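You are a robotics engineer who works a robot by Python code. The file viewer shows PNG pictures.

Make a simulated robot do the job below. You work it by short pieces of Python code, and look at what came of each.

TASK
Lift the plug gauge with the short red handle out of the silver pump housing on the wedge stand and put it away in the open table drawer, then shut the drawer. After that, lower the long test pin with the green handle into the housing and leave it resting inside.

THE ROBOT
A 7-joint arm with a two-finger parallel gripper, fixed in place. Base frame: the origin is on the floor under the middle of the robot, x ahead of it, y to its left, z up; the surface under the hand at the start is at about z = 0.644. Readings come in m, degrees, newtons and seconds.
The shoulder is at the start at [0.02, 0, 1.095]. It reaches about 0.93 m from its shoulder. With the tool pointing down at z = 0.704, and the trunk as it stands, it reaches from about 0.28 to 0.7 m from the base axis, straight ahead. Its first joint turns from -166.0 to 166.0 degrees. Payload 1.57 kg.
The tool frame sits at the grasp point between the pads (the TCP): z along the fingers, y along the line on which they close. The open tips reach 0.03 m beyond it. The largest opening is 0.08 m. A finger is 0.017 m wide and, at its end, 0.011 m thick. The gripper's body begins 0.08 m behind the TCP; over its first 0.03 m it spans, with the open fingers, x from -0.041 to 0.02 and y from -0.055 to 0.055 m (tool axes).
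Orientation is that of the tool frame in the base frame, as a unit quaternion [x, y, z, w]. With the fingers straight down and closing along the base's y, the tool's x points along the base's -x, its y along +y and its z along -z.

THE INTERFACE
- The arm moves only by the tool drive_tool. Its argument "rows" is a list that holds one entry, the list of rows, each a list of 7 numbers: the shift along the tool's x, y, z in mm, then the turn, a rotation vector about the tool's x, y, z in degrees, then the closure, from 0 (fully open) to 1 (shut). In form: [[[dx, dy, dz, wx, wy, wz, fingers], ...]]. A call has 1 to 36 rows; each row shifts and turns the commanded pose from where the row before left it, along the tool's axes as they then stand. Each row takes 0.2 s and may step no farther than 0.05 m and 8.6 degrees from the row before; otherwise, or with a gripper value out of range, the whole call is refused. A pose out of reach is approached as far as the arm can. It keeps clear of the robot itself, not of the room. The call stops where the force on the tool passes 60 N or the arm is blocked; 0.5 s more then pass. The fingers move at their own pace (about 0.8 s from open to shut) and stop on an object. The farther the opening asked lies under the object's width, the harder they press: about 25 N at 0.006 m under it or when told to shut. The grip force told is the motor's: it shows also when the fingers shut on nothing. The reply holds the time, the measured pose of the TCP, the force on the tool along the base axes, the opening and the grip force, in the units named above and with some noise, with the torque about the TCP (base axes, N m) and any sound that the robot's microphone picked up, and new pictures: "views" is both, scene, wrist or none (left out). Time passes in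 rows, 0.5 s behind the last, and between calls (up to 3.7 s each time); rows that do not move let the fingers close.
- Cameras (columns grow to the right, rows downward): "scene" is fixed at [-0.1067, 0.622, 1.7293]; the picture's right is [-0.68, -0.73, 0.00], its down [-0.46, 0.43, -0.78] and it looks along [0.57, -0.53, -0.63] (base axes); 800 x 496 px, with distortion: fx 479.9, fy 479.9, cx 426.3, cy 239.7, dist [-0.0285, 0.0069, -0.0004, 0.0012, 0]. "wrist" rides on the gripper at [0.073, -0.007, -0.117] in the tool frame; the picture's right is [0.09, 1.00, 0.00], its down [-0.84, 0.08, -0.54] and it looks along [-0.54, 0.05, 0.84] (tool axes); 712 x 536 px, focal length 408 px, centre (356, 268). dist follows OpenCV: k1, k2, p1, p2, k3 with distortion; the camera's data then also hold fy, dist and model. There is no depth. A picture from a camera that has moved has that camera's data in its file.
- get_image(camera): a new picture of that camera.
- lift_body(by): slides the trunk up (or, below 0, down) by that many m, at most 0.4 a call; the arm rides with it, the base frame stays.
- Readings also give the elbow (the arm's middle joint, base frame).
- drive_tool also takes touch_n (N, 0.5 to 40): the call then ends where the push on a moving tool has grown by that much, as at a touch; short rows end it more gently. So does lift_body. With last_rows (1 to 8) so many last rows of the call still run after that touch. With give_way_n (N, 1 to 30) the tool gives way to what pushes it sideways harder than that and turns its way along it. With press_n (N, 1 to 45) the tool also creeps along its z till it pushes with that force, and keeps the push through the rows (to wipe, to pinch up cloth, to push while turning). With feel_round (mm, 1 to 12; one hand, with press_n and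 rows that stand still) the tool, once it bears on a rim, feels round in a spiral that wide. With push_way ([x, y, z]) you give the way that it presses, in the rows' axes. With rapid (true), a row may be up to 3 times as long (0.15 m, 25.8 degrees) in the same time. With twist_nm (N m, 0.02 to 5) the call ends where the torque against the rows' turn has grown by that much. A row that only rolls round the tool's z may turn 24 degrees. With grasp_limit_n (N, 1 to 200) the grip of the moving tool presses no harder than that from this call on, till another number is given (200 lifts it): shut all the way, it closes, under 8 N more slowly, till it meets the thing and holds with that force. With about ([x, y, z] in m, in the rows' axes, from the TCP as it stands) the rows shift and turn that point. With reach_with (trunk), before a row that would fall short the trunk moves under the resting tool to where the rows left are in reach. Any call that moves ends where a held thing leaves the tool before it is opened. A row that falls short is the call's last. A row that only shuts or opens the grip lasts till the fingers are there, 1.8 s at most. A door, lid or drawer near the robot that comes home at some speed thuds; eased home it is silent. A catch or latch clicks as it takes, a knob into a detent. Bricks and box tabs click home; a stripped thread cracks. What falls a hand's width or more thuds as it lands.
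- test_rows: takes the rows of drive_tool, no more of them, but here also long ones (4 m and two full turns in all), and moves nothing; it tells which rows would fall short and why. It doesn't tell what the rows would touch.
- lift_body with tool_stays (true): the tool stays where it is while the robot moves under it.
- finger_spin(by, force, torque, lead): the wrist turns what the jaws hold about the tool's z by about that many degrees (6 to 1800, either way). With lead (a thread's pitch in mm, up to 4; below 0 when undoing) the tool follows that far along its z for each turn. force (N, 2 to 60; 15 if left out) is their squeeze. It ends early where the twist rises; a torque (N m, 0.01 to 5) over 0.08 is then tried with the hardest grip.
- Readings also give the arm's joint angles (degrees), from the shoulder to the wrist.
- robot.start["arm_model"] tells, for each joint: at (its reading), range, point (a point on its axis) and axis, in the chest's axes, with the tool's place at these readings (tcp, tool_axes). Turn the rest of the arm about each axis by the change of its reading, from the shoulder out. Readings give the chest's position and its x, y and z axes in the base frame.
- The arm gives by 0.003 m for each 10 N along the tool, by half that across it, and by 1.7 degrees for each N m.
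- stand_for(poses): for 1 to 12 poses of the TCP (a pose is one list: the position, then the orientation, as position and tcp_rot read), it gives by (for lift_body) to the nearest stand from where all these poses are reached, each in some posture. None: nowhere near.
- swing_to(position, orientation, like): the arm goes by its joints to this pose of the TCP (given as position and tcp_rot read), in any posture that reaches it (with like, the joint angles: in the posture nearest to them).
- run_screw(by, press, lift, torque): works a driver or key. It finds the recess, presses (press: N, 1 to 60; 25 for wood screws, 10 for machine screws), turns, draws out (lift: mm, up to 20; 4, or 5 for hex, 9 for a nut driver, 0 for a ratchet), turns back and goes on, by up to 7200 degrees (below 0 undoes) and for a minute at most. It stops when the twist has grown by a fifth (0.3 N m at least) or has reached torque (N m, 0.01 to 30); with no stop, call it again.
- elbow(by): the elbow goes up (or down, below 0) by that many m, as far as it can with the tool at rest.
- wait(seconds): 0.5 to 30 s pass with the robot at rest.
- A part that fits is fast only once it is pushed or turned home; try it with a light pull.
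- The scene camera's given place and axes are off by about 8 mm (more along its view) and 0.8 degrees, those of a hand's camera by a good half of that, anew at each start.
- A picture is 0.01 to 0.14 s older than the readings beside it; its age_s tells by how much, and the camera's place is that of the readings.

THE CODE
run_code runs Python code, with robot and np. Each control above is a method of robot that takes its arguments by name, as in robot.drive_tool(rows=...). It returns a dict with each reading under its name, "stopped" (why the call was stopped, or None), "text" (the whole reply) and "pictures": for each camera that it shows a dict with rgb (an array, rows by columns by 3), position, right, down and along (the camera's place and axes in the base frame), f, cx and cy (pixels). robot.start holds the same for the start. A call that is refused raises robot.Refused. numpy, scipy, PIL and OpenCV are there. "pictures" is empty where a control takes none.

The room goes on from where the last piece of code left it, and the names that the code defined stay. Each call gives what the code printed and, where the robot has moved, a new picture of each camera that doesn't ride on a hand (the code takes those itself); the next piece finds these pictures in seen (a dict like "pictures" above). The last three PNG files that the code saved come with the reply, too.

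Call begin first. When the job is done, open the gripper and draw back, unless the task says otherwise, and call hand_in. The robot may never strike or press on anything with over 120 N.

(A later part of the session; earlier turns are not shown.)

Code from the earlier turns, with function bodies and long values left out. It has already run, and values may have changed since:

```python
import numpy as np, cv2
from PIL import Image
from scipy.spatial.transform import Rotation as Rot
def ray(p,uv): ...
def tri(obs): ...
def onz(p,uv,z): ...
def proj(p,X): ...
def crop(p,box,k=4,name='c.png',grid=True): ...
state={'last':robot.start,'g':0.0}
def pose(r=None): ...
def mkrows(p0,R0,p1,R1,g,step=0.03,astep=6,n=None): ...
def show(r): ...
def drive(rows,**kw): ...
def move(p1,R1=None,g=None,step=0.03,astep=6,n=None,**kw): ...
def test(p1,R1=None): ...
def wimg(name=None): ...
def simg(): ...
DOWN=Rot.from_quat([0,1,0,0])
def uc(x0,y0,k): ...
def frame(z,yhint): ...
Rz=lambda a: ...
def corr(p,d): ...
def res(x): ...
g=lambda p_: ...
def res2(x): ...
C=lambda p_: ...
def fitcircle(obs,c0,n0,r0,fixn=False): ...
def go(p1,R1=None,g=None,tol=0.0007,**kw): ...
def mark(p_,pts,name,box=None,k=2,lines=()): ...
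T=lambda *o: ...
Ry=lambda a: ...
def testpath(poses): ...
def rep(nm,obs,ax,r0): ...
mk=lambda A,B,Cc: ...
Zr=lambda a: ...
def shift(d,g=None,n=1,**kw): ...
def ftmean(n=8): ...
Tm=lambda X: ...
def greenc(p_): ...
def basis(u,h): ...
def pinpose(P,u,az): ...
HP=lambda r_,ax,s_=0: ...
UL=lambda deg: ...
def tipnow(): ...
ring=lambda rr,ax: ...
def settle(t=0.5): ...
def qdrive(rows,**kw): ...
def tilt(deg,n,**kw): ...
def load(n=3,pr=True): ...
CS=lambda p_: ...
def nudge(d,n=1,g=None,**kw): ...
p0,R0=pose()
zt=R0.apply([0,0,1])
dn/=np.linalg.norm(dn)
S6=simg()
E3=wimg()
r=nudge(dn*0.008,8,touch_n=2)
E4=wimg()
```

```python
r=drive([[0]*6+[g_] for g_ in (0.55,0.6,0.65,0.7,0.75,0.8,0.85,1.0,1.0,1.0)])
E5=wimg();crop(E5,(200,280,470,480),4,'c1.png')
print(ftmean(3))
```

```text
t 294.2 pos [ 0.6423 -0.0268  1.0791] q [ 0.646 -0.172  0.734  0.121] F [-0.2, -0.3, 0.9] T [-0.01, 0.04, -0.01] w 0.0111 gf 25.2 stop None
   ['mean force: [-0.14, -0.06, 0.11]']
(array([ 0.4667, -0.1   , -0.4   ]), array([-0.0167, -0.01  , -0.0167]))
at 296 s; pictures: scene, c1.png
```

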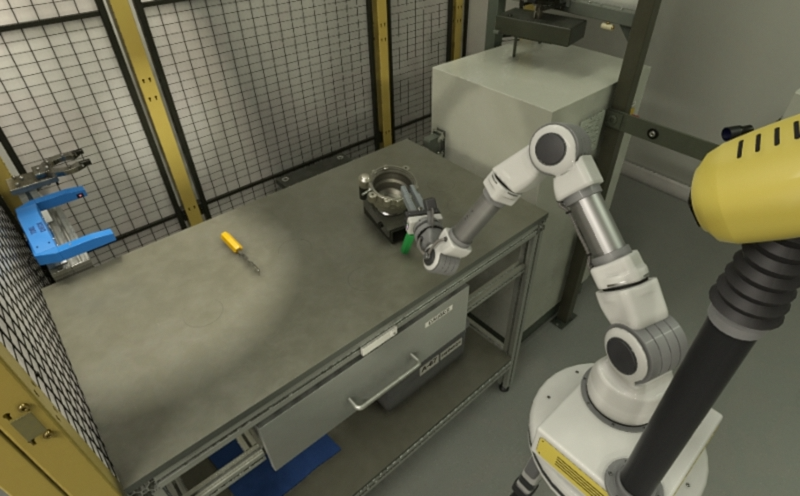

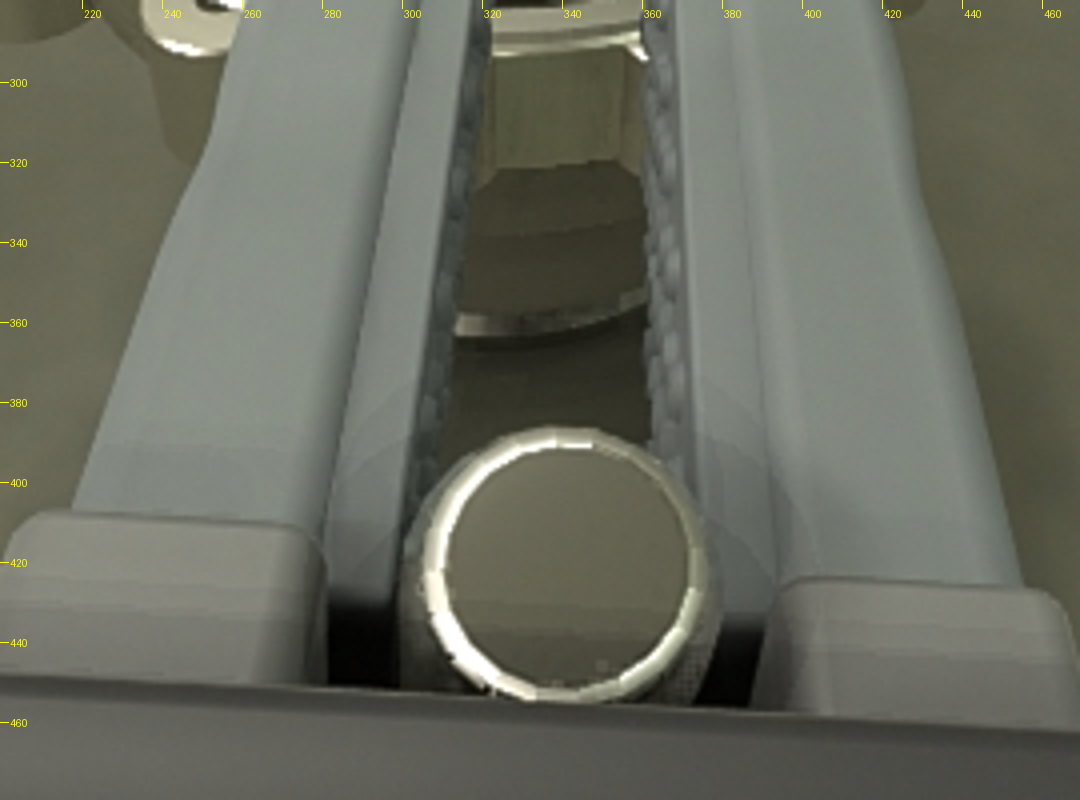

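```python
r=nudge(np.array([-0.005,0.005,0.05]),10,touch_n=5);show(r);print(ftmean(4))
rootT=np.array([0.013,0,-0.074]);uR=np.array([0.186,0,-0.057]);uR/=np.linalg.norm(uR)
def rootpose(P,az,u=None):
    u=uR if u is None else u
    h=[np.cos(np.radians(az)),np.sin(np.radians(az)),0]
    R=Rot.from_matrix(basis([0,0,1],h)@basis(u,[0,0,1]).T)
    return np.array(P)-R.apply(rootT),R
testpath([rootpose([0.56,0.12,1.15],-25),rootpose([0.66,0.21,1.14],-20),rootpose([0.66,0.21,1.10],-20)])
r=move(*rootpose([0.56,0.12,1.15],-25),step=0.012,astep=2)
r=move(*rootpose([0.66,0.21,1.14],-20),step=0.012,astep=2)
print(r['joint angles'],r['elbow']);settle()
S7=simg();p0,R0=pose();tp=p0+R0.apply(rootT)
u,v=proj(CS(S7),tp-[0,0,0.1]).astype(int)
mark(CS(S7),[tp-[0,0,0.2],tp-[0,0,0.112],tp],'c1.png',(u-60,v-70,u+60,v+70),7)
```

```text
t 298.1 pos [ 0.6384 -0.0231  1.1288] q [ 0.646 -0.171  0.734  0.12 ] F [-0.4, -0.2, -1.7] T [-0.05, -0.03, -0.01] w 0.0111 gf 24.9 stop None
(array([-0.15 , -0.2  , -1.675]), array([-0.0375, -0.0375, -0.0025]))
to [0.6207 0.0917 1.1159] ends at row 2
to [0.7229 0.1871 1.1059] ends at row 4
to [0.7229 0.1871 1.0659] ends at row 5
every row is in reach
t 302.9 pos [0.6192 0.0921 1.116 ] q [ 0.786 -0.176  0.579  0.129] F [0.5, -0.4, -2.1] T [-0.04, -0.13, -0.04] w 0.0111 gf 25.0 stop None
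t 305.8 pos [0.7229 0.1858 1.1075] q [ 0.79  -0.138  0.588  0.102] F [-0.2, -0.3, -1.3] T [-0.02, -0.09, -0.01] w 0.0111 gf 25.3 stop None
[-1.9, 48.9, 41.3, 83.1, -118.5, 64.9, -65.4] [0.3051, 0.0338, 1.3111]
   settled F ['mean force: [-0.22, 0.33, -1.24]'] [-0.06, -0.1, 0.0]
at 306 s; pictures: scene, c1.png
```

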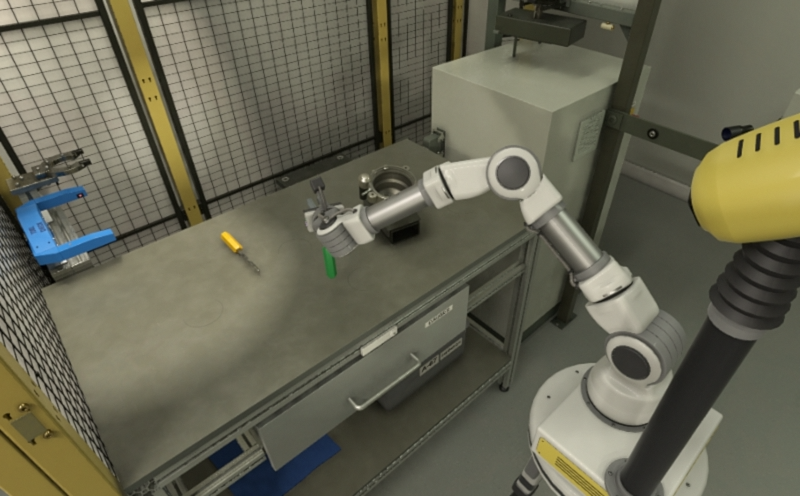

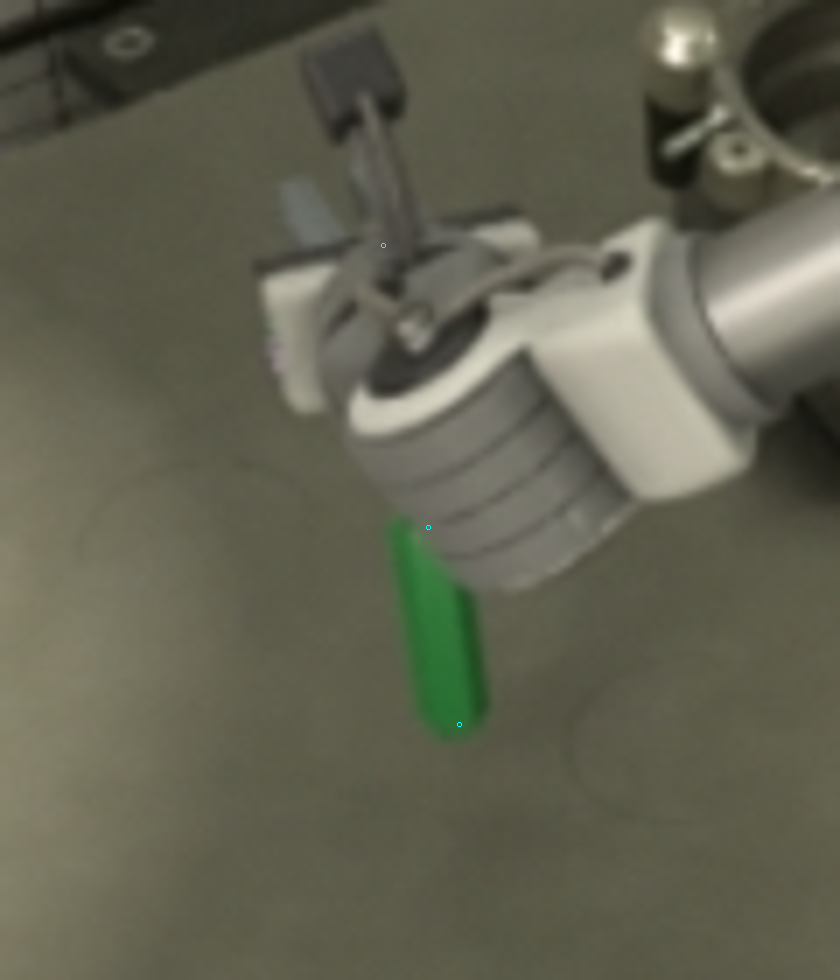

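```python
testpath([rootpose([0.66,0.24,1.14],10),rootpose([0.66,0.26,1.14],35),rootpose([0.66,0.26,1.10],35)])
r=move(*rootpose([0.66,0.26,1.14],35),step=0.012,astep=2.5)
print(r['joint angles'],r['elbow']);settle()
S7=simg();p0,R0=pose();tp=p0+R0.apply(rootT)
u,v=proj(CS(S7),tp-[0,0,0.1]).astype(int)
mark(CS(S7),[tp-[0,0,0.2],tp-[0,0,0.112],tp],'c1.png',(u-60,v-70,u+60,v+70),7)
```

```text
to [0.7259 0.2516 1.1059] ends at row 2
to [0.7148 0.2984 1.1059] ends at row 4
to [0.7148 0.2984 1.0659] ends at row 5
every row is in reach
t 311.1 pos [0.7146 0.299  1.1044] q [ 0.767  0.242  0.567 -0.181] F [1.0, 0.1, -2.4] T [0.04, -0.08, 0.01] w 0.0111 gf 25.2 stop None
[17.2, 55.3, 59.4, 87.4, -157.9, 16.9, -66.4] [0.3215, -0.0621, 1.2837]
   settled F ['mean force: [0.25, -0.11, -1.51]'] [0.08, -0.06, -0.02]
at 312 s; pictures: scene, c1.png
```

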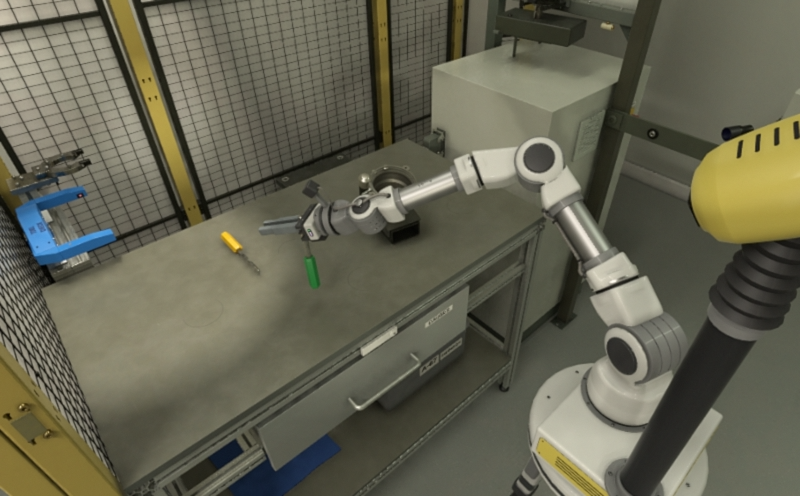

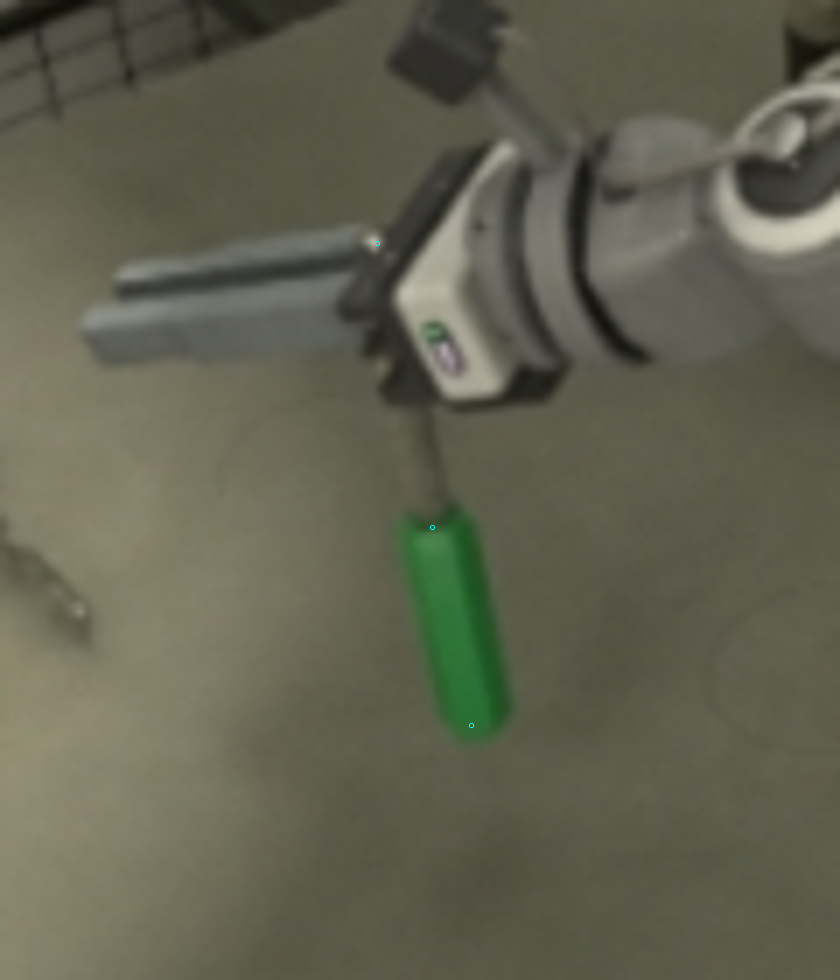

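```python
ang=np.arctan2(0.057,0.186)-np.radians(1.2)
uTrue=np.array([np.cos(ang),0,-np.sin(ang)])
ang2=ang-np.radians(2.0)
uB=np.array([np.cos(ang2),0,-np.sin(ang2)])
pp,RR=rootpose([0.66,0.24,1.115],10,uB);print(RR.apply(uTrue))
r=move(pp,RR,step=0.01,astep=2.5);settle()
r=nudge(np.array([0,0,-0.03]),30,touch_n=2.0);show(r);print(ftmean(4))
p0,R0=pose();print('root',p0+R0.apply(rootT),r['joint angles'])
E6=wimg();crop(E6,(200,280,470,480),4,'c1.png')
```

```text
[-0.0344 -0.0061  0.9994]
t 314.1 pos [0.7282 0.2535 1.0844] q [ 0.785  0.068  0.614 -0.054] F [0.4, 0.3, -1.4] T [0.01, -0.09, 0.0] w 0.0111 gf 25.6 stop None
   settled F ['mean force: [-0.36, 0.08, -1.33]'] [0.03, -0.06, -0.02]
STOP stopped in row 22: the force on the tool changed by as much 
t 319.5 pos [0.7267 0.2511 1.0646] q [ 0.785  0.069  0.613 -0.055] F [0.6, 0.0, 0.2] T [0.0, 0.0, 0.02] w 0.0111 gf 24.8 stop stopped in row 22: the force on the tool changed by as much as was asked; the commanded pose now lies on the row's line, as far along as the tool got
   ["stopped in row 22: the force on the tool changed by as much as was asked; the commanded pose now lies on the row's line, as far along as the tool got"]
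(array([ 0.275, -0.225, -0.325]), array([-0.01  , -0.035 ,  0.0075]))
root [0.6591 0.239  1.0951] [11.5, 57.6, 55.2, 91.8, -151.0, 48.3, -62.2]
at 322 s; pictures: scene, c1.png
```

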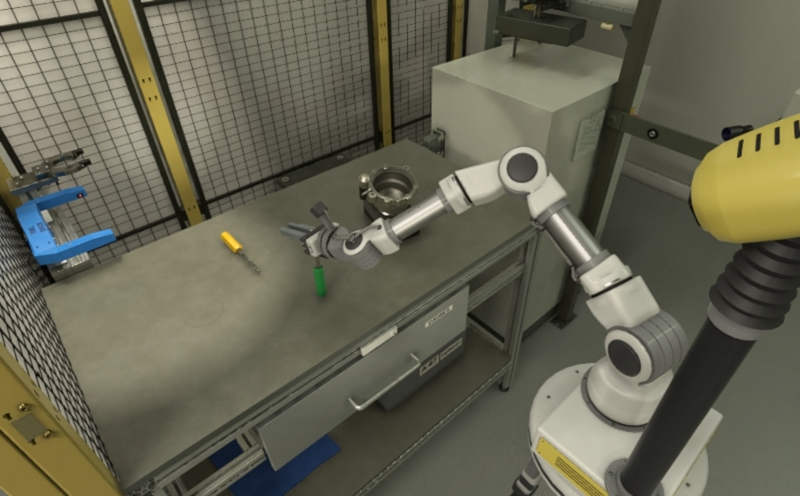

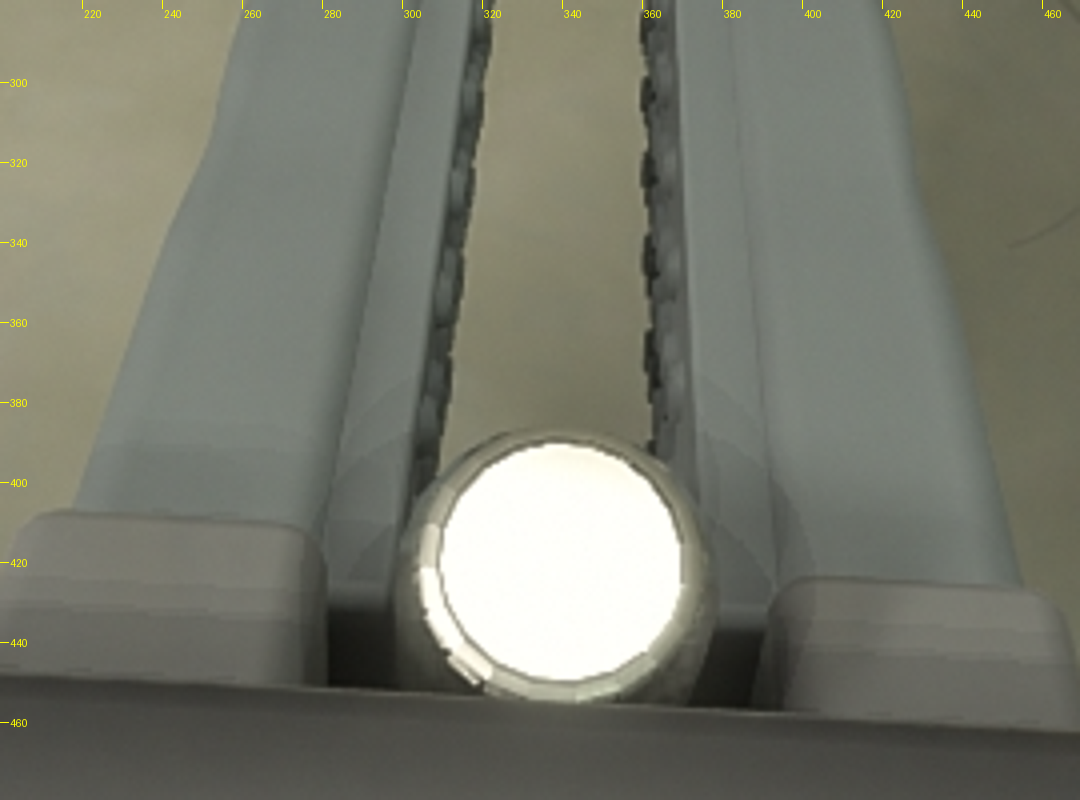

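```python
r=drive([[0]*6+[0.77]]*2)
E7=wimg();settle(2.0);E8=wimg()
crop(E7,(200,200,470,480),3,'c1.png');crop(E8,(200,200,470,480),3,'c2.png')
```

```text
t 322.3 pos [0.7261 0.2532 1.0656] q [ 0.785  0.069  0.613 -0.055] F [-0.2, -0.5, -0.8] T [0.03, 0.0, 0.01] w 0.0183 gf 0.1 stop None
   ['mean force: [0.08, 0.25, -0.31]']
   settled F ['mean force: [0.16, -0.07, -0.02]'] [-0.01, -0.04, 0.04]
at 325 s; pictures: scene, c1.png, c2.png
```

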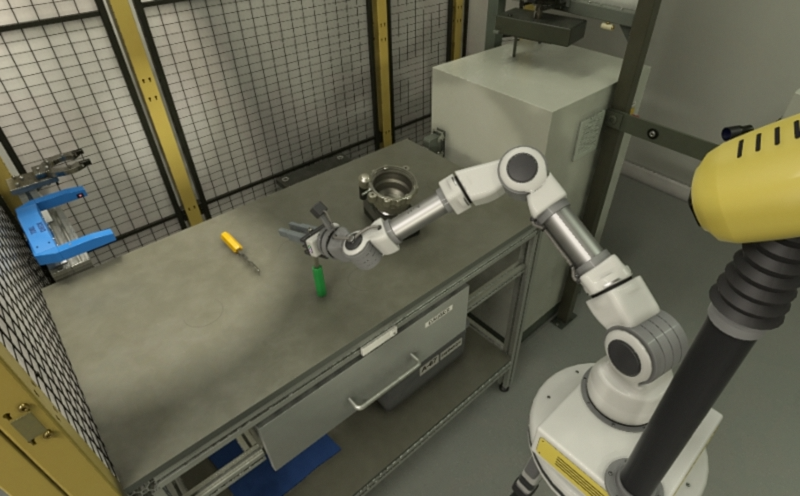

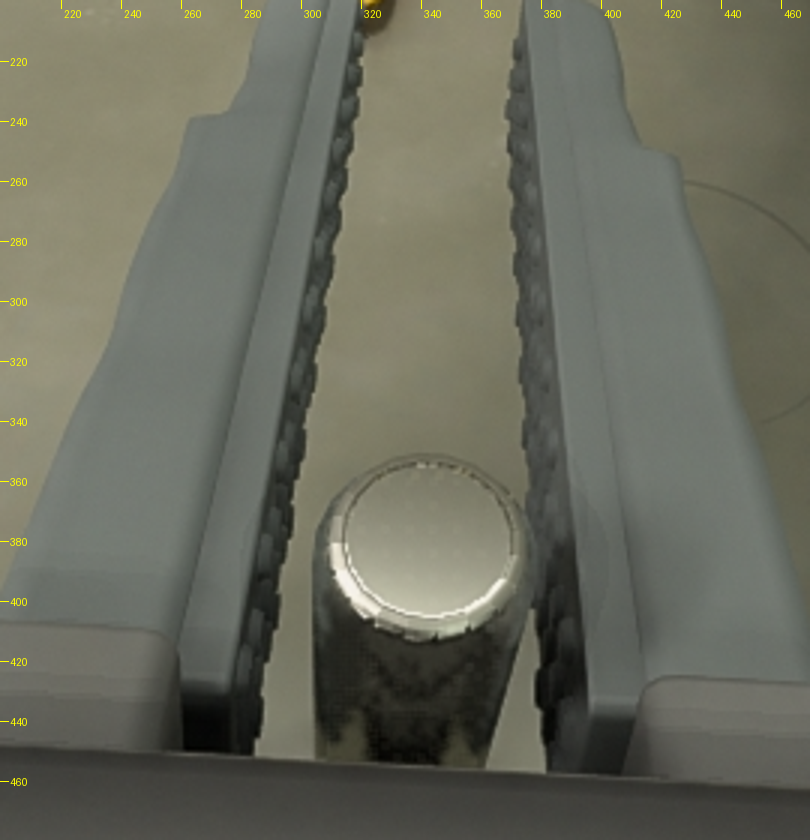

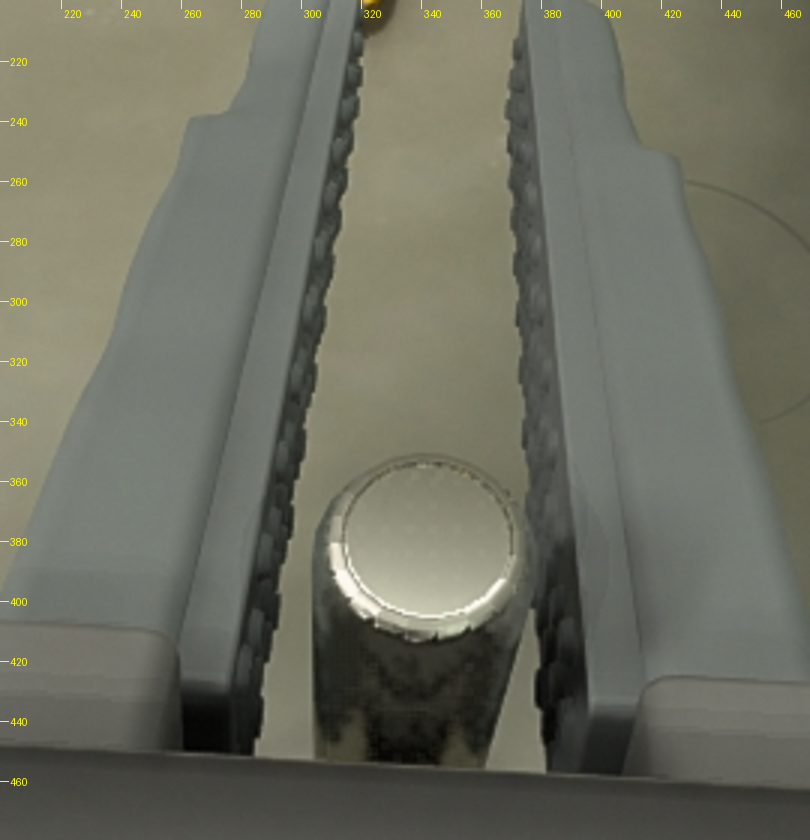

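```python
r=drive([[0]*6+[0.55],[0]*6+[0.3]])
p0,R0=pose();hz=R0.apply([0,0,1]);hz[2]=0;hz/=np.linalg.norm(hz)
stand=np.array([0.667,0.2405,0.9])
r=nudge(-hz*0.12,12);show(r);settle()
F1=wimg()
def sidepose(az,pitch,P,zt):
    h=np.array([np.cos(np.radians(az)),np.sin(np.radians(az)),0]);pr=np.radians(pitch)
    z=h*np.cos(pr)+np.array([0,0,-np.sin(pr)]);x=h*np.sin(pr)+np.array([0,0,np.cos(pr)])
    R=Rot.from_matrix(np.array([x,np.cross(z,x),z]).T)
    return np.array(P)-z*zt,R
testpath([sidepose(-10,27,stand+[0,0,0.11],0.07),sidepose(-10,27,stand+[0,0,0.065],0.06),sidepose(-10,27,stand+[0,0,0.065],0.022)])
r=move(*sidepose(-10,27,stand+[0,0,0.11],0.08),step=0.012,astep=2.5);settle()
F2=wimg('f2.png')
print(r['joint angles'],r['elbow'])
Image.fromarray(F1['rgb']).save('f1.png')
```

```text
t 325.5 pos [0.7261 0.2532 1.0656] q [ 0.785  0.069  0.613 -0.055] F [0.0, -0.1, 0.3] T [-0.03, 0.02, 0.0] w 0.0565 gf 0.1 stop None
   ['mean force: [0.33, -0.01, -0.02]']
t 328.3 pos [0.6078 0.2322 1.0632] q [ 0.785  0.068  0.614 -0.054] F [0.2, -0.9, 0.3] T [0.02, 0.02, 0.02] w 0.0565 gf 0.0 stop None
   settled F ['mean force: [-0.3, -0.39, 0.09]'] [0.0, -0.01, 0.02]
to [0.6056 0.2513 1.0418] ends at row 2
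to [0.6144 0.2498 0.9922] ends at row 3
to [0.6477 0.2439 0.975 ] ends at row 4
every row is in reach
t 331.3 pos [0.5962 0.2521 1.0461] q [ 0.85  -0.076  0.519  0.047] F [0.3, -0.1, -0.6] T [0.0, -0.02, -0.05] w 0.0565 gf 0.0 stop None
   settled F ['mean force: [0.22, -0.07, -0.28]'] [0.0, -0.02, 0.03]
[5.4, 50.0, 60.3, 105.2, -119.6, 74.0, -61.5] [0.3087, 0.0008, 1.3135]
at 332 s; pictures: scene, f2.png, f1.png
```

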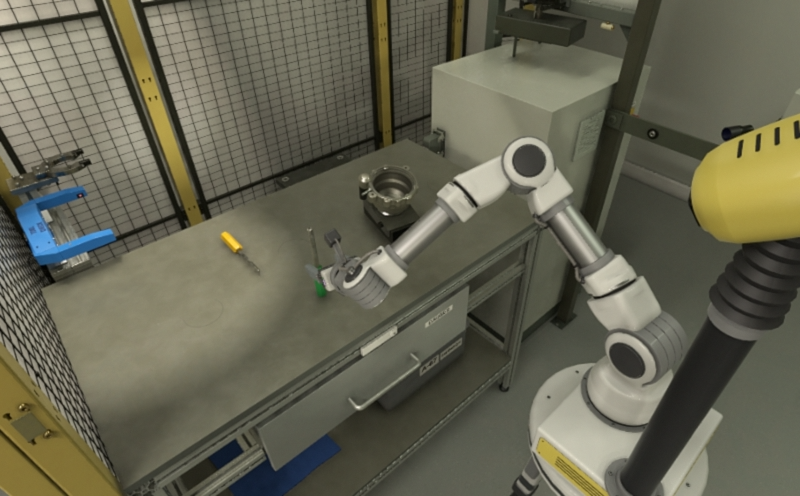

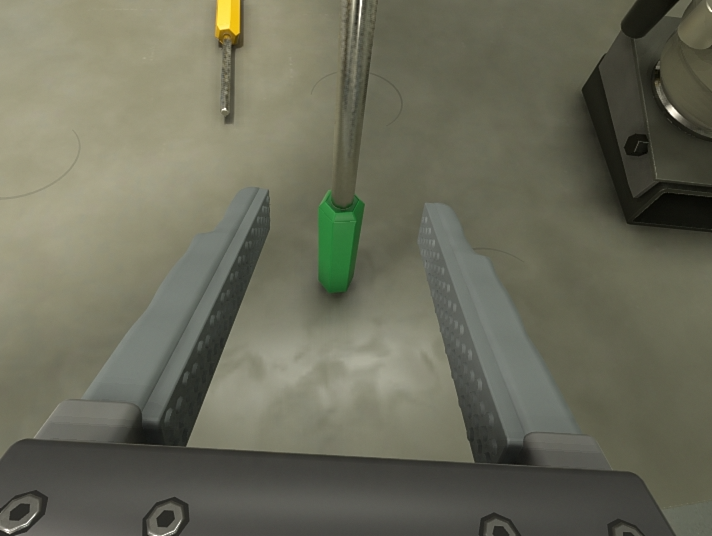

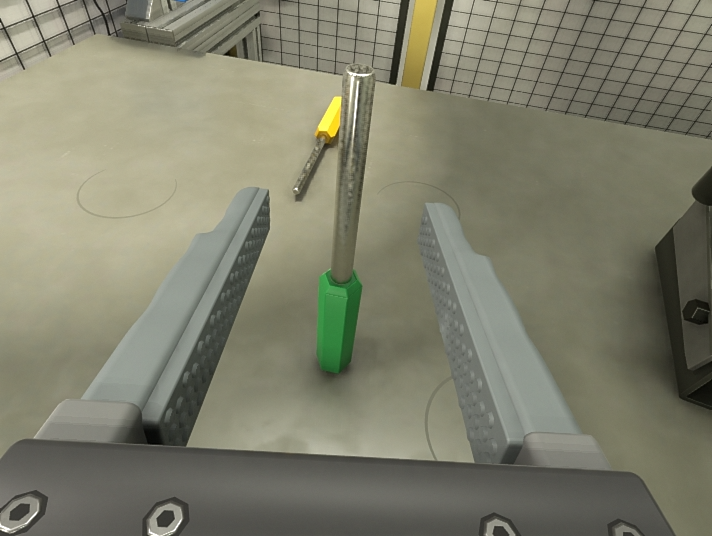

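```python
print(T((F1,(341.5,276.5)),(F2,(343.5,203))))
print(onz(C(F1),(359.5,69),1.098),onz(C(F1),(341.5,276.5),0.9895),onz(C(F2),(343.5,203),0.9895),onz(C(F1),(334.5,364),0.90),onz(C(F2),(336,283),0.90))
mark(C(F1),[stand,stand+[0,0,0.0895],stand+[0,0,0.198]],'c1.png',(280,40,420,400),3)
mark(C(F2),[stand,stand+[0,0,0.0895]],'c2.png',(280,140,420,320),5)
```

```text
(array([0.6541, 0.2413, 0.9984]), [1.2, 1.2])
[0.6658 0.2433 1.098 ] [0.6637 0.2424 0.9895] [0.6597 0.2405 0.9895] [0.6617 0.2413 0.9   ] [0.6602 0.2409 0.9   ]
at 332 s; pictures: c1.png, c2.png
```

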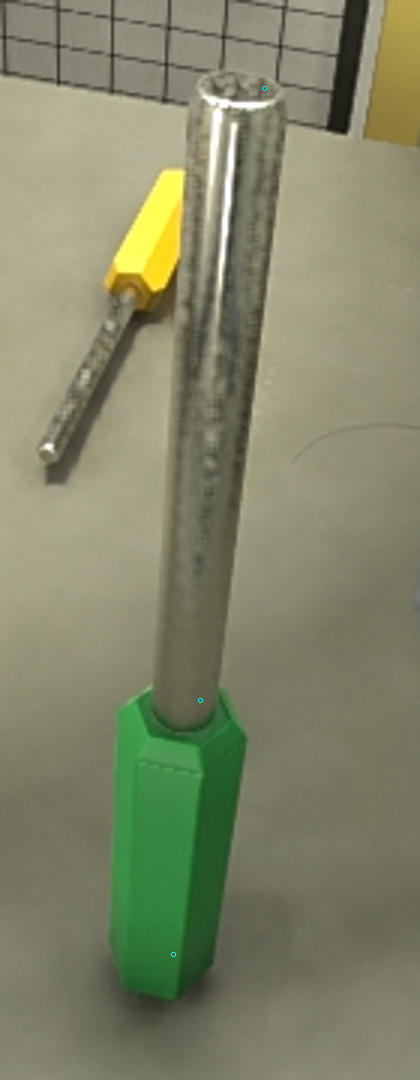

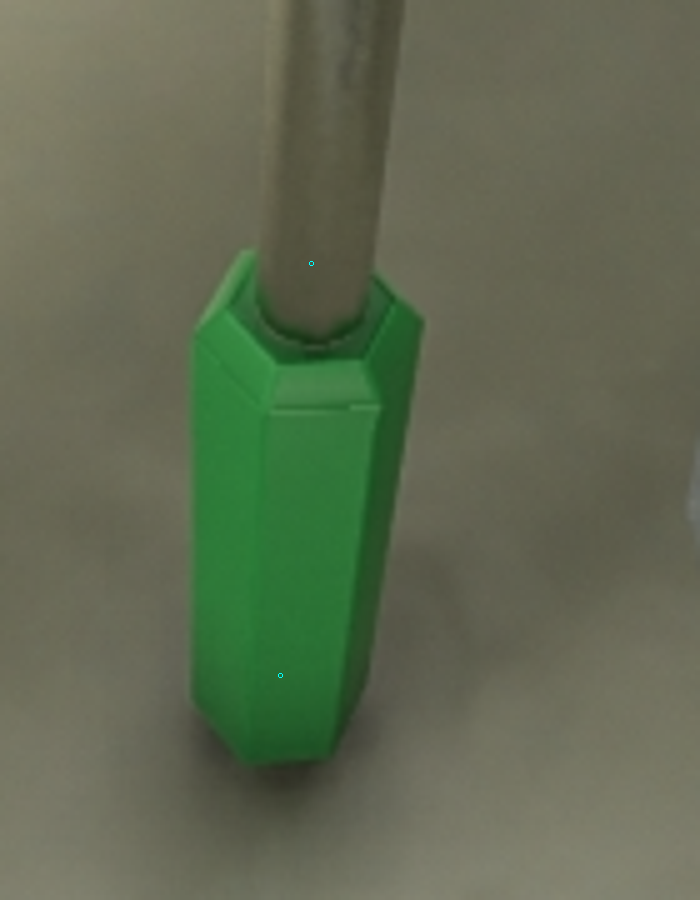

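```python
stand=np.array([0.663,0.2418,0.9])
r=move(*sidepose(-10,27,stand+[0,0,0.063],0.06),step=0.01)
settle()
r=move(*sidepose(-10,27,stand+[0,0,0.063],0.0215),step=0.005,touch_n=3);settle()
F3=wimg()
p0,R0=pose();print(R0.inv().apply(stand+[0,0,0.063]-p0))
mark(C(F3),[stand,stand+[0,0,0.0895]],'c1.png',(240,60,460,360),3,lines=[[p0+R0.apply([0,0,z]) for z in (0.0,0.03)]])
```

```text
t 333.6 pos [0.6122 0.2511 0.9897] q [ 0.85  -0.075  0.519  0.047] F [-0.2, -1.2, 0.1] T [-0.03, 0.03, 0.01] w 0.0565 gf 0.0 stop None
   settled F ['mean force: [0.18, 0.18, -0.28]'] [0.03, 0.02, -0.04]
t 336.2 pos [0.6427 0.2462 0.9739] q [ 0.848 -0.071  0.523  0.047] F [-0.3, -0.3, 0.6] T [0.0, 0.01, -0.06] w 0.0565 gf 0.1 stop None
   settled F ['mean force: [-0.22, -0.21, -0.08]'] [0.02, -0.01, -0.01]
[-0.0004  0.0008  0.0235]
at 337 s; pictures: scene, c1.png
```

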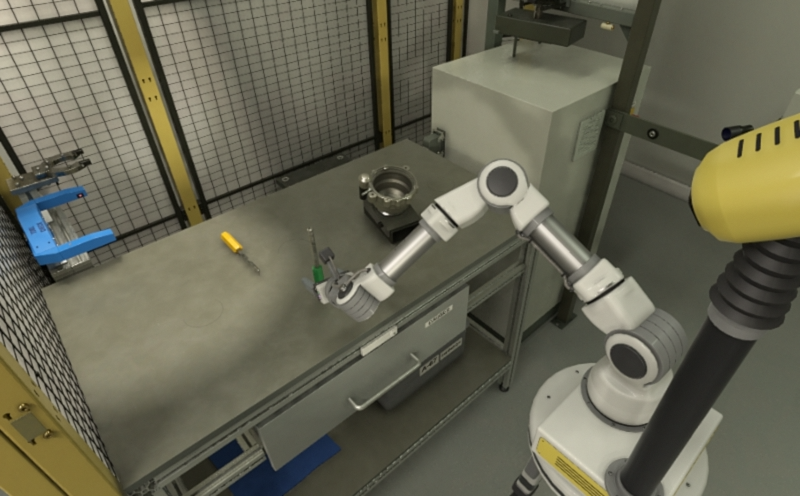

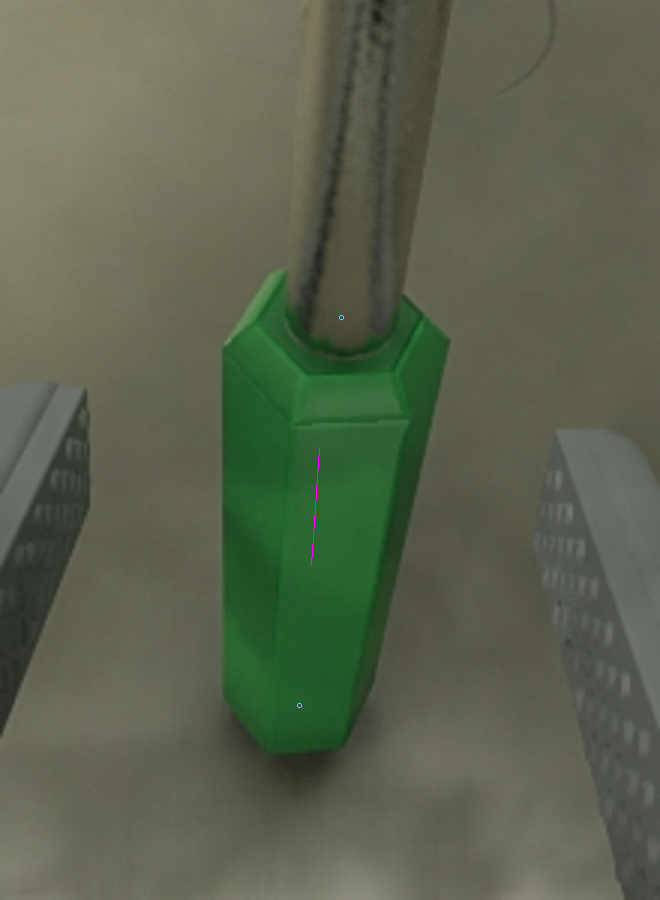

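```python
r=drive([[0,0.5,1.5,0,0,0,0.4],[0]*6+[0.5]])
r=drive([[0]*6+[g_] for g_ in (0.55,0.6,0.64,0.68,0.72,1.0,1.0,1.0)])
pGC,RGC=pose()
F4=wimg()
tipC=RGC.inv().apply(stand+[0,0,0.199]-pGC);endC=RGC.inv().apply(stand-pGC);print(tipC,endC)
r=nudge(np.array([0,0,0.04]),8,touch_n=6);show(r)
r=nudge(np.array([-0.02,0,0.08]),6);show(r);settle()
F5=wimg()
crop(F4,(240,60,460,360),2,'c1.png');crop(F5,(240,60,460,360),2,'c2.png')
uC=(endC-tipC)/np.linalg.norm(endC-tipC)
def laypose(azTip,G):
    a=np.array([np.cos(np.radians(azTip)),np.sin(np.radians(azTip)),0])
    R=Rot.from_matrix(basis(-a,[0,0,-1])@basis(uC,[0,0,1]).T)
    return np.array(G)-R.apply(endC-uC*0.063),R
for azT,G in ((-100,[0.60,0.27,0.9125]),(-120,[0.62,0.25,0.9125]),(105,[0.60,0.22,0.9125])):
    print(azT)
    pp,RR=laypose(azT,G)
    testpath([(pp+[0,0,0.12],laypose(-110,G)[1]),(pp+[0,0,0.12],laypose(-180,G)[1] if azT>0 else RR),(pp+[0,0,0.1],RR),(pp,RR)])
```

```text
t 337.7 pos [0.6428 0.2462 0.9746] q [ 0.847 -0.072  0.525  0.043] F [-0.7, -0.4, -0.8] T [0.01, 0.0, 0.03] w 0.0402 gf 0.0 stop None
t 339.9 pos [0.643  0.2459 0.9746] q [ 0.847 -0.072  0.525  0.043] F [0.0, 0.7, -0.8] T [0.01, 0.01, -0.01] w 0.0244 gf 24.6 stop None
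   ['mean force: [0.12, -0.01, -0.21]']
[ 0.1205  0.0004 -0.0371] [-0.0577  0.0009  0.0515]
t 341.9 pos [0.6445 0.2456 1.0133] q [ 0.847 -0.073  0.525  0.043] F [0.2, -0.2, -1.7] T [0.01, 0.03, 0.03] w 0.0244 gf 24.8 stop None
t 343.5 pos [0.6264 0.2434 1.0941] q [ 0.847 -0.072  0.525  0.044] F [-0.2, 0.2, -1.0] T [0.01, 0.06, -0.04] w 0.0244 gf 24.9 stop None
   settled F ['mean force: [-0.13, 0.52, -1.67]'] [0.01, 0.04, 0.03]
-100
to [0.5987 0.2584 1.0529] ends at row 7
to [0.5987 0.2584 1.0529] ends at row 8
to [0.5987 0.2584 1.0329] ends at row 9
to [0.5987 0.2584 0.9329] ends at row 10
every row is in reach
-120
to [0.6148 0.2396 1.0529] ends at row 7
to [0.6148 0.2396 1.0529] ends at row 8
to [0.6148 0.2396 1.0329] ends at row 9
to [0.6148 0.2396 0.9329] ends at row 10
every row is in reach
105
to [0.5963 0.231  1.0529] ends at row 7
to [0.5963 0.231  1.0529] ends at row 11
to [0.5963 0.231  1.0329] ends at row 15
to [0.5963 0.231  0.9329] ends at row 16
every row is in reach
at 344 s; pictures: scene, c1.png, c2.png
```

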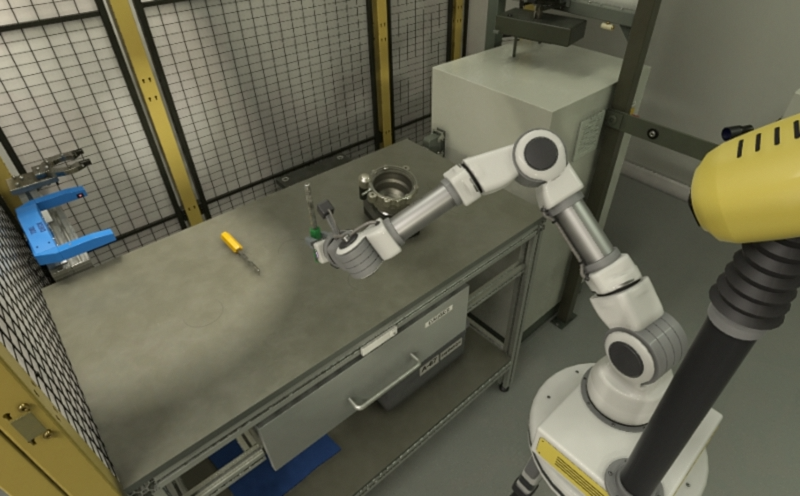

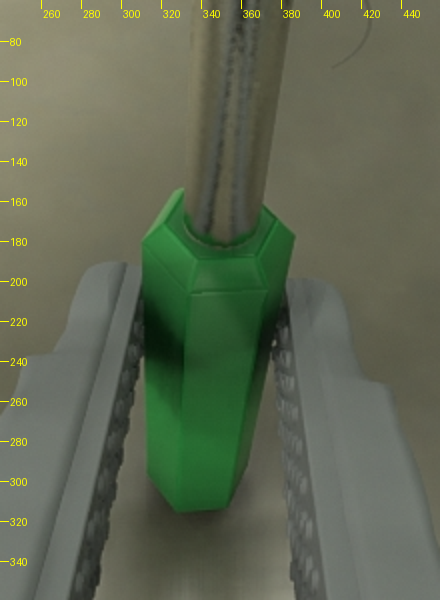

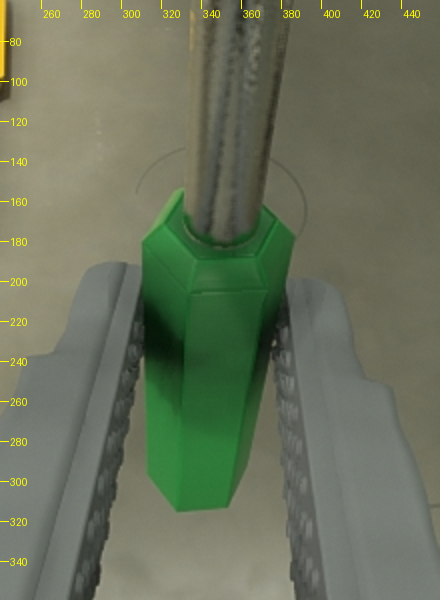

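```python
G=[0.605,0.22,0.9125];pp,RR=laypose(105,G)
r=move(pp+[0,0,0.14],laypose(-110,G)[1],step=0.02,astep=5);print(r['joint angles'],r['elbow'])
r=move(pp+[0,0,0.12],laypose(-180,G)[1],step=0.02,astep=5);print(r['joint angles'],r['elbow'])
r=move(pp+[0,0,0.06],RR,step=0.02,astep=5);print(r['joint angles'],r['elbow'])
Fw,Tw=ftmean(30);p0,R0=pose()
print(Fw,Tw)
rc=np.cross([0,0,-1.],Tw)/(-Fw[2]);tipw=R0.apply(tipC);uw=R0.apply(uC)
print('COM from tip',(rc-tipw)@uw-(-tipw[2])*uw[2], 'with W=1.4',(np.cross([0,0,-1.],Tw)/1.4-tipw)@uw)
```

```text
t 349.7 pos [0.5993 0.2332 1.0727] q [-0.558  0.798  0.133  0.187] F [0.3, 0.3, -1.7] T [-0.02, 0.05, 0.0] w 0.0244 gf 24.6 stop None
[25.0, 65.8, 87.3, 76.6, -56.9, 68.0, -19.8] [0.3357, -0.1066, 1.2396]
t 353.2 pos [0.6022 0.2292 1.0527] q [0.002 0.974 0.    0.229] F [-0.2, 0.3, -1.1] T [0.01, 0.03, 0.0] w 0.0244 gf 24.9 stop None
[12.8, 47.3, 63.3, 86.0, -68.3, 60.5, 65.8] [0.2949, -0.0301, 1.3265]
t 356.6 pos [0.6036 0.2332 0.9936] q [ 0.594  0.772 -0.138  0.181] F [-0.2, 0.2, -1.0] T [0.02, 0.01, 0.0] w 0.0244 gf 24.4 stop None
[-12.4, 61.5, 44.4, 53.9, -61.0, 91.9, 125.3] [0.3334, 0.0942, 1.2454]
[-0.18   -0.0967 -1.3167] [ 0.0087 -0.006   0.0017]
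COM from tip 0.1296039977219316 with W=1.4 0.12925813886688545
at 372 s; pictures: scene
```

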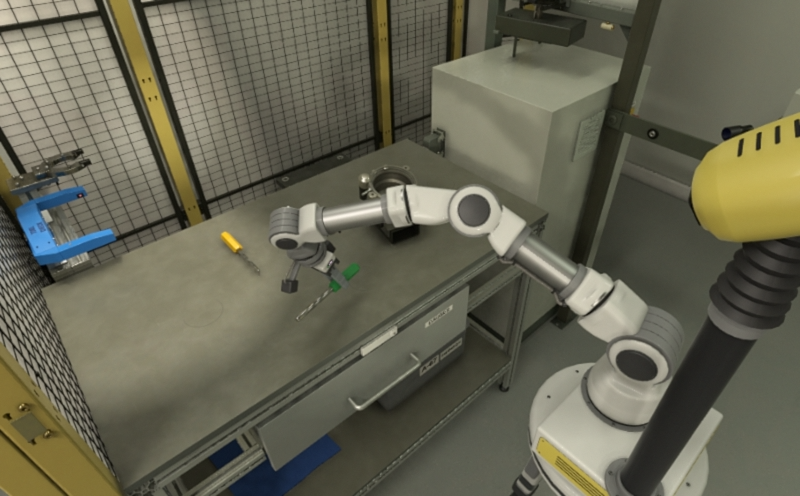

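```python
r=move(pp+[0,0,0.008],RR,step=0.008);settle()
r=nudge(np.array([0,0,-0.016]),16,touch_n=2.0);show(r);print(ftmean(3))
pRel,RRel=pose()
tipB=pRel+RRel.apply(tipC);endB=pRel+RRel.apply(endC);print(tipB,endB)
r=drive([[0]*6+[0.68],[0]*6+[0.62],[0]*6+[0.62],[0]*6+[0.55],[0]*6+[0.35]])
r=nudge(-RRel.apply([0,0,0.08]),6)
LB=20
def graspB(endB,tipB,d=0.037):
    a=tipB-endB;a[2]=0;a/=np.linalg.norm(a)
    zB=a*np.sin(np.radians(LB))+np.array([0,0,-np.cos(np.radians(LB))]);xB=-a*np.cos(np.radians(LB))+np.array([0,0,-np.sin(np.radians(LB))])
    R=Rot.from_matrix(np.array([xB,np.cross(zB,xB),zB]).T)
    g_=endB+a*d;g_[2]=0.905
    return g_-zB*0.03,R,zB
tB,RBg,zB=graspB(endB,tipB)
r=move([0.585,0.22,1.03],DOWN,step=0.02,astep=7)
r=move(tB-zB*0.08,RBg,step=0.02,astep=7)
print(r['joint angles'],r['elbow']);settle()
B1=wimg()
mark(C(B1),[tipB,endB],'c1.png',(260,40,460,380),3)
```

```text
t 373.7 pos [0.5991 0.2302 0.9437] q [ 0.593  0.772 -0.138  0.182] F [0.3, -0.2, -2.8] T [-0.01, 0.04, 0.0] w 0.0244 gf 24.2 stop None
   settled F ['mean force: [0.18, -0.4, -1.36]'] [-0.01, -0.01, -0.03]
STOP stopped in row 11: the force on the tool changed by as much 
t 376.9 pos [0.5998 0.2292 0.9343] q [ 0.593  0.772 -0.138  0.182] F [0.6, -0.7, 0.6] T [-0.02, -0.02, -0.01] w 0.0244 gf 23.8 stop stopped in row 11: the force on the tool changed by as much as was asked; the commanded pose now lies on the row's line, as far along as the tool got
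   ["stopped in row 11: the force on the tool changed by as much as was asked; the commanded pose now lies on the row's line, as far along as the tool got"]
(array([0.    , 0.3   , 0.3333]), array([-0.0567, -0.01  , -0.0033]))
[0.568  0.3495 0.9139] [0.62   0.1574 0.9139]
t 380.2 pos [0.5998 0.2292 0.9343] q [ 0.593  0.772 -0.138  0.182] F [-0.4, 0.5, 0.1] T [-0.01, -0.01, 0.03] w 0.0515 gf 0.0 stop None
   ['mean force: [-0.02, -0.02, 0.07]']
t 384.7 pos [0.5848 0.22   1.0296] q [0.001 1.    0.    0.003] F [0.2, -0.1, -0.2] T [0.02, 0.02, 0.01] w 0.0515 gf 0.1 stop None
t 388.4 pos [0.6214 0.1555 1.008 ] q [ 0.783 -0.598 -0.14  -0.101] F [0.4, 0.2, -0.3] T [0.05, 0.01, 0.01] w 0.0515 gf 0.0 stop None
[22.4, 76.6, 88.8, 60.2, -59.3, 88.0, -66.3] [0.3573, -0.1009, 1.1776]
   settled F ['mean force: [-0.39, 0.27, -0.02]'] [-0.01, 0.0, 0.0]
at 389 s; pictures: scene, c1.png
```

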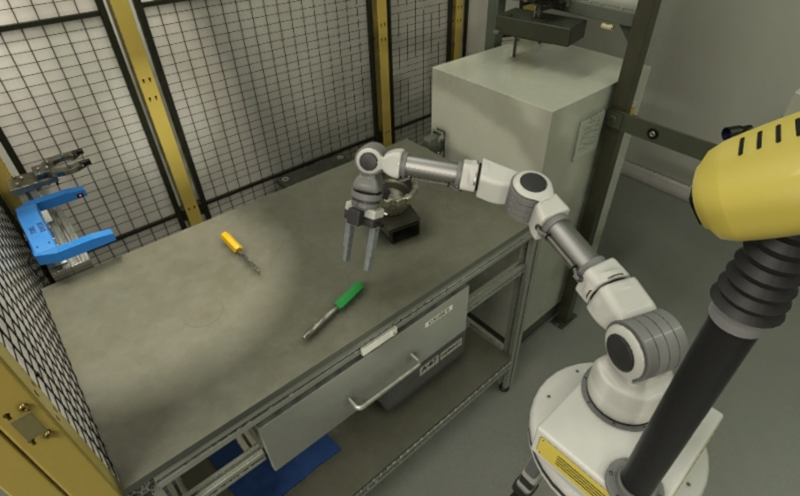

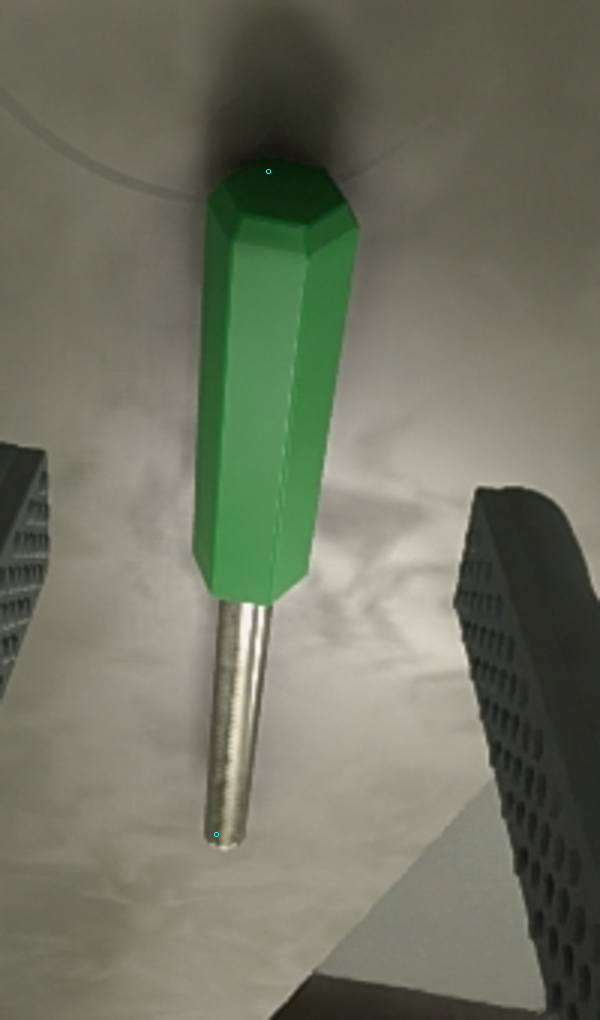

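```python
endB=onz(C(B1),(353.8,103.5),0.9125);tipB=onz(C(B1),(334.5,318.8),0.9125);print(endB,tipB,np.linalg.norm(endB-tipB))
r=robot.elbow(by=0.15);state['last']=r;print(r['joint angles'],r['elbow'])
tB,RBg,zB=graspB(endB,tipB,0.04)
settle()
r=move(tB-zB*0.04,RBg,step=0.012);settle()
r=move(tB+[0,0,0.005],RBg,step=0.005,touch_n=4);settle()
r=move(tB-[0,0,0.007],RBg,step=0.001,touch_n=3)
p0,R0=pose();print('lowest corner',(p0+R0.apply([0.0085,0,0.03])),tB)
B3=wimg()
mark(C(B3),[tipB,endB],'c1.png',(200,60,500,460),2,lines=[[p0+R0.apply([0,0,z]) for z in (0.0,0.03)]])
```

```text
[0.6165 0.1605 0.9125] [0.5647 0.3529 0.9125] 0.19926757073007514
[3.3, 51.1, 22.1, 60.2, 2.9, 72.7, -94.7] [0.3191, -0.0062, 1.2939]
   settled F ['mean force: [-0.32, 0.0, -0.11]'] [-0.01, 0.0, 0.03]
t 392.7 pos [0.611  0.1778 0.9694] q [ 0.782 -0.598 -0.14  -0.107] F [-0.5, 1.0, -0.4] T [0.04, -0.01, 0.0] w 0.0515 gf 0.1 stop None
   settled F ['mean force: [0.28, -0.08, 0.17]'] [-0.01, -0.02, 0.01]
t 395.1 pos [0.608  0.1892 0.9391] q [ 0.781 -0.601 -0.136 -0.105] F [-0.7, 0.1, 0.7] T [-0.02, -0.01, 0.02] w 0.0515 gf 0.1 stop None
   settled F ['mean force: [0.33, 0.25, 0.41]'] [-0.01, 0.01, 0.01]
t 398.6 pos [0.6102 0.1899 0.9319] q [ 0.782 -0.598 -0.139 -0.106] F [-0.7, -0.1, 1.5] T [0.04, 0.0, 0.02] w 0.0515 gf 0.0 stop stopped in row 12: the force on the tool changed by as much as was asked; the commanded pose now lies on the row's line, as far along as the tool got
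   ["stopped in row 12: the force on the tool changed by as much as was asked; the commanded pose now lies on the row's line, as far along as the tool got"]
lowest corner [0.6096 0.1922 0.9008] [0.6088 0.1892 0.9332]
at 399 s; pictures: scene, c1.png
```

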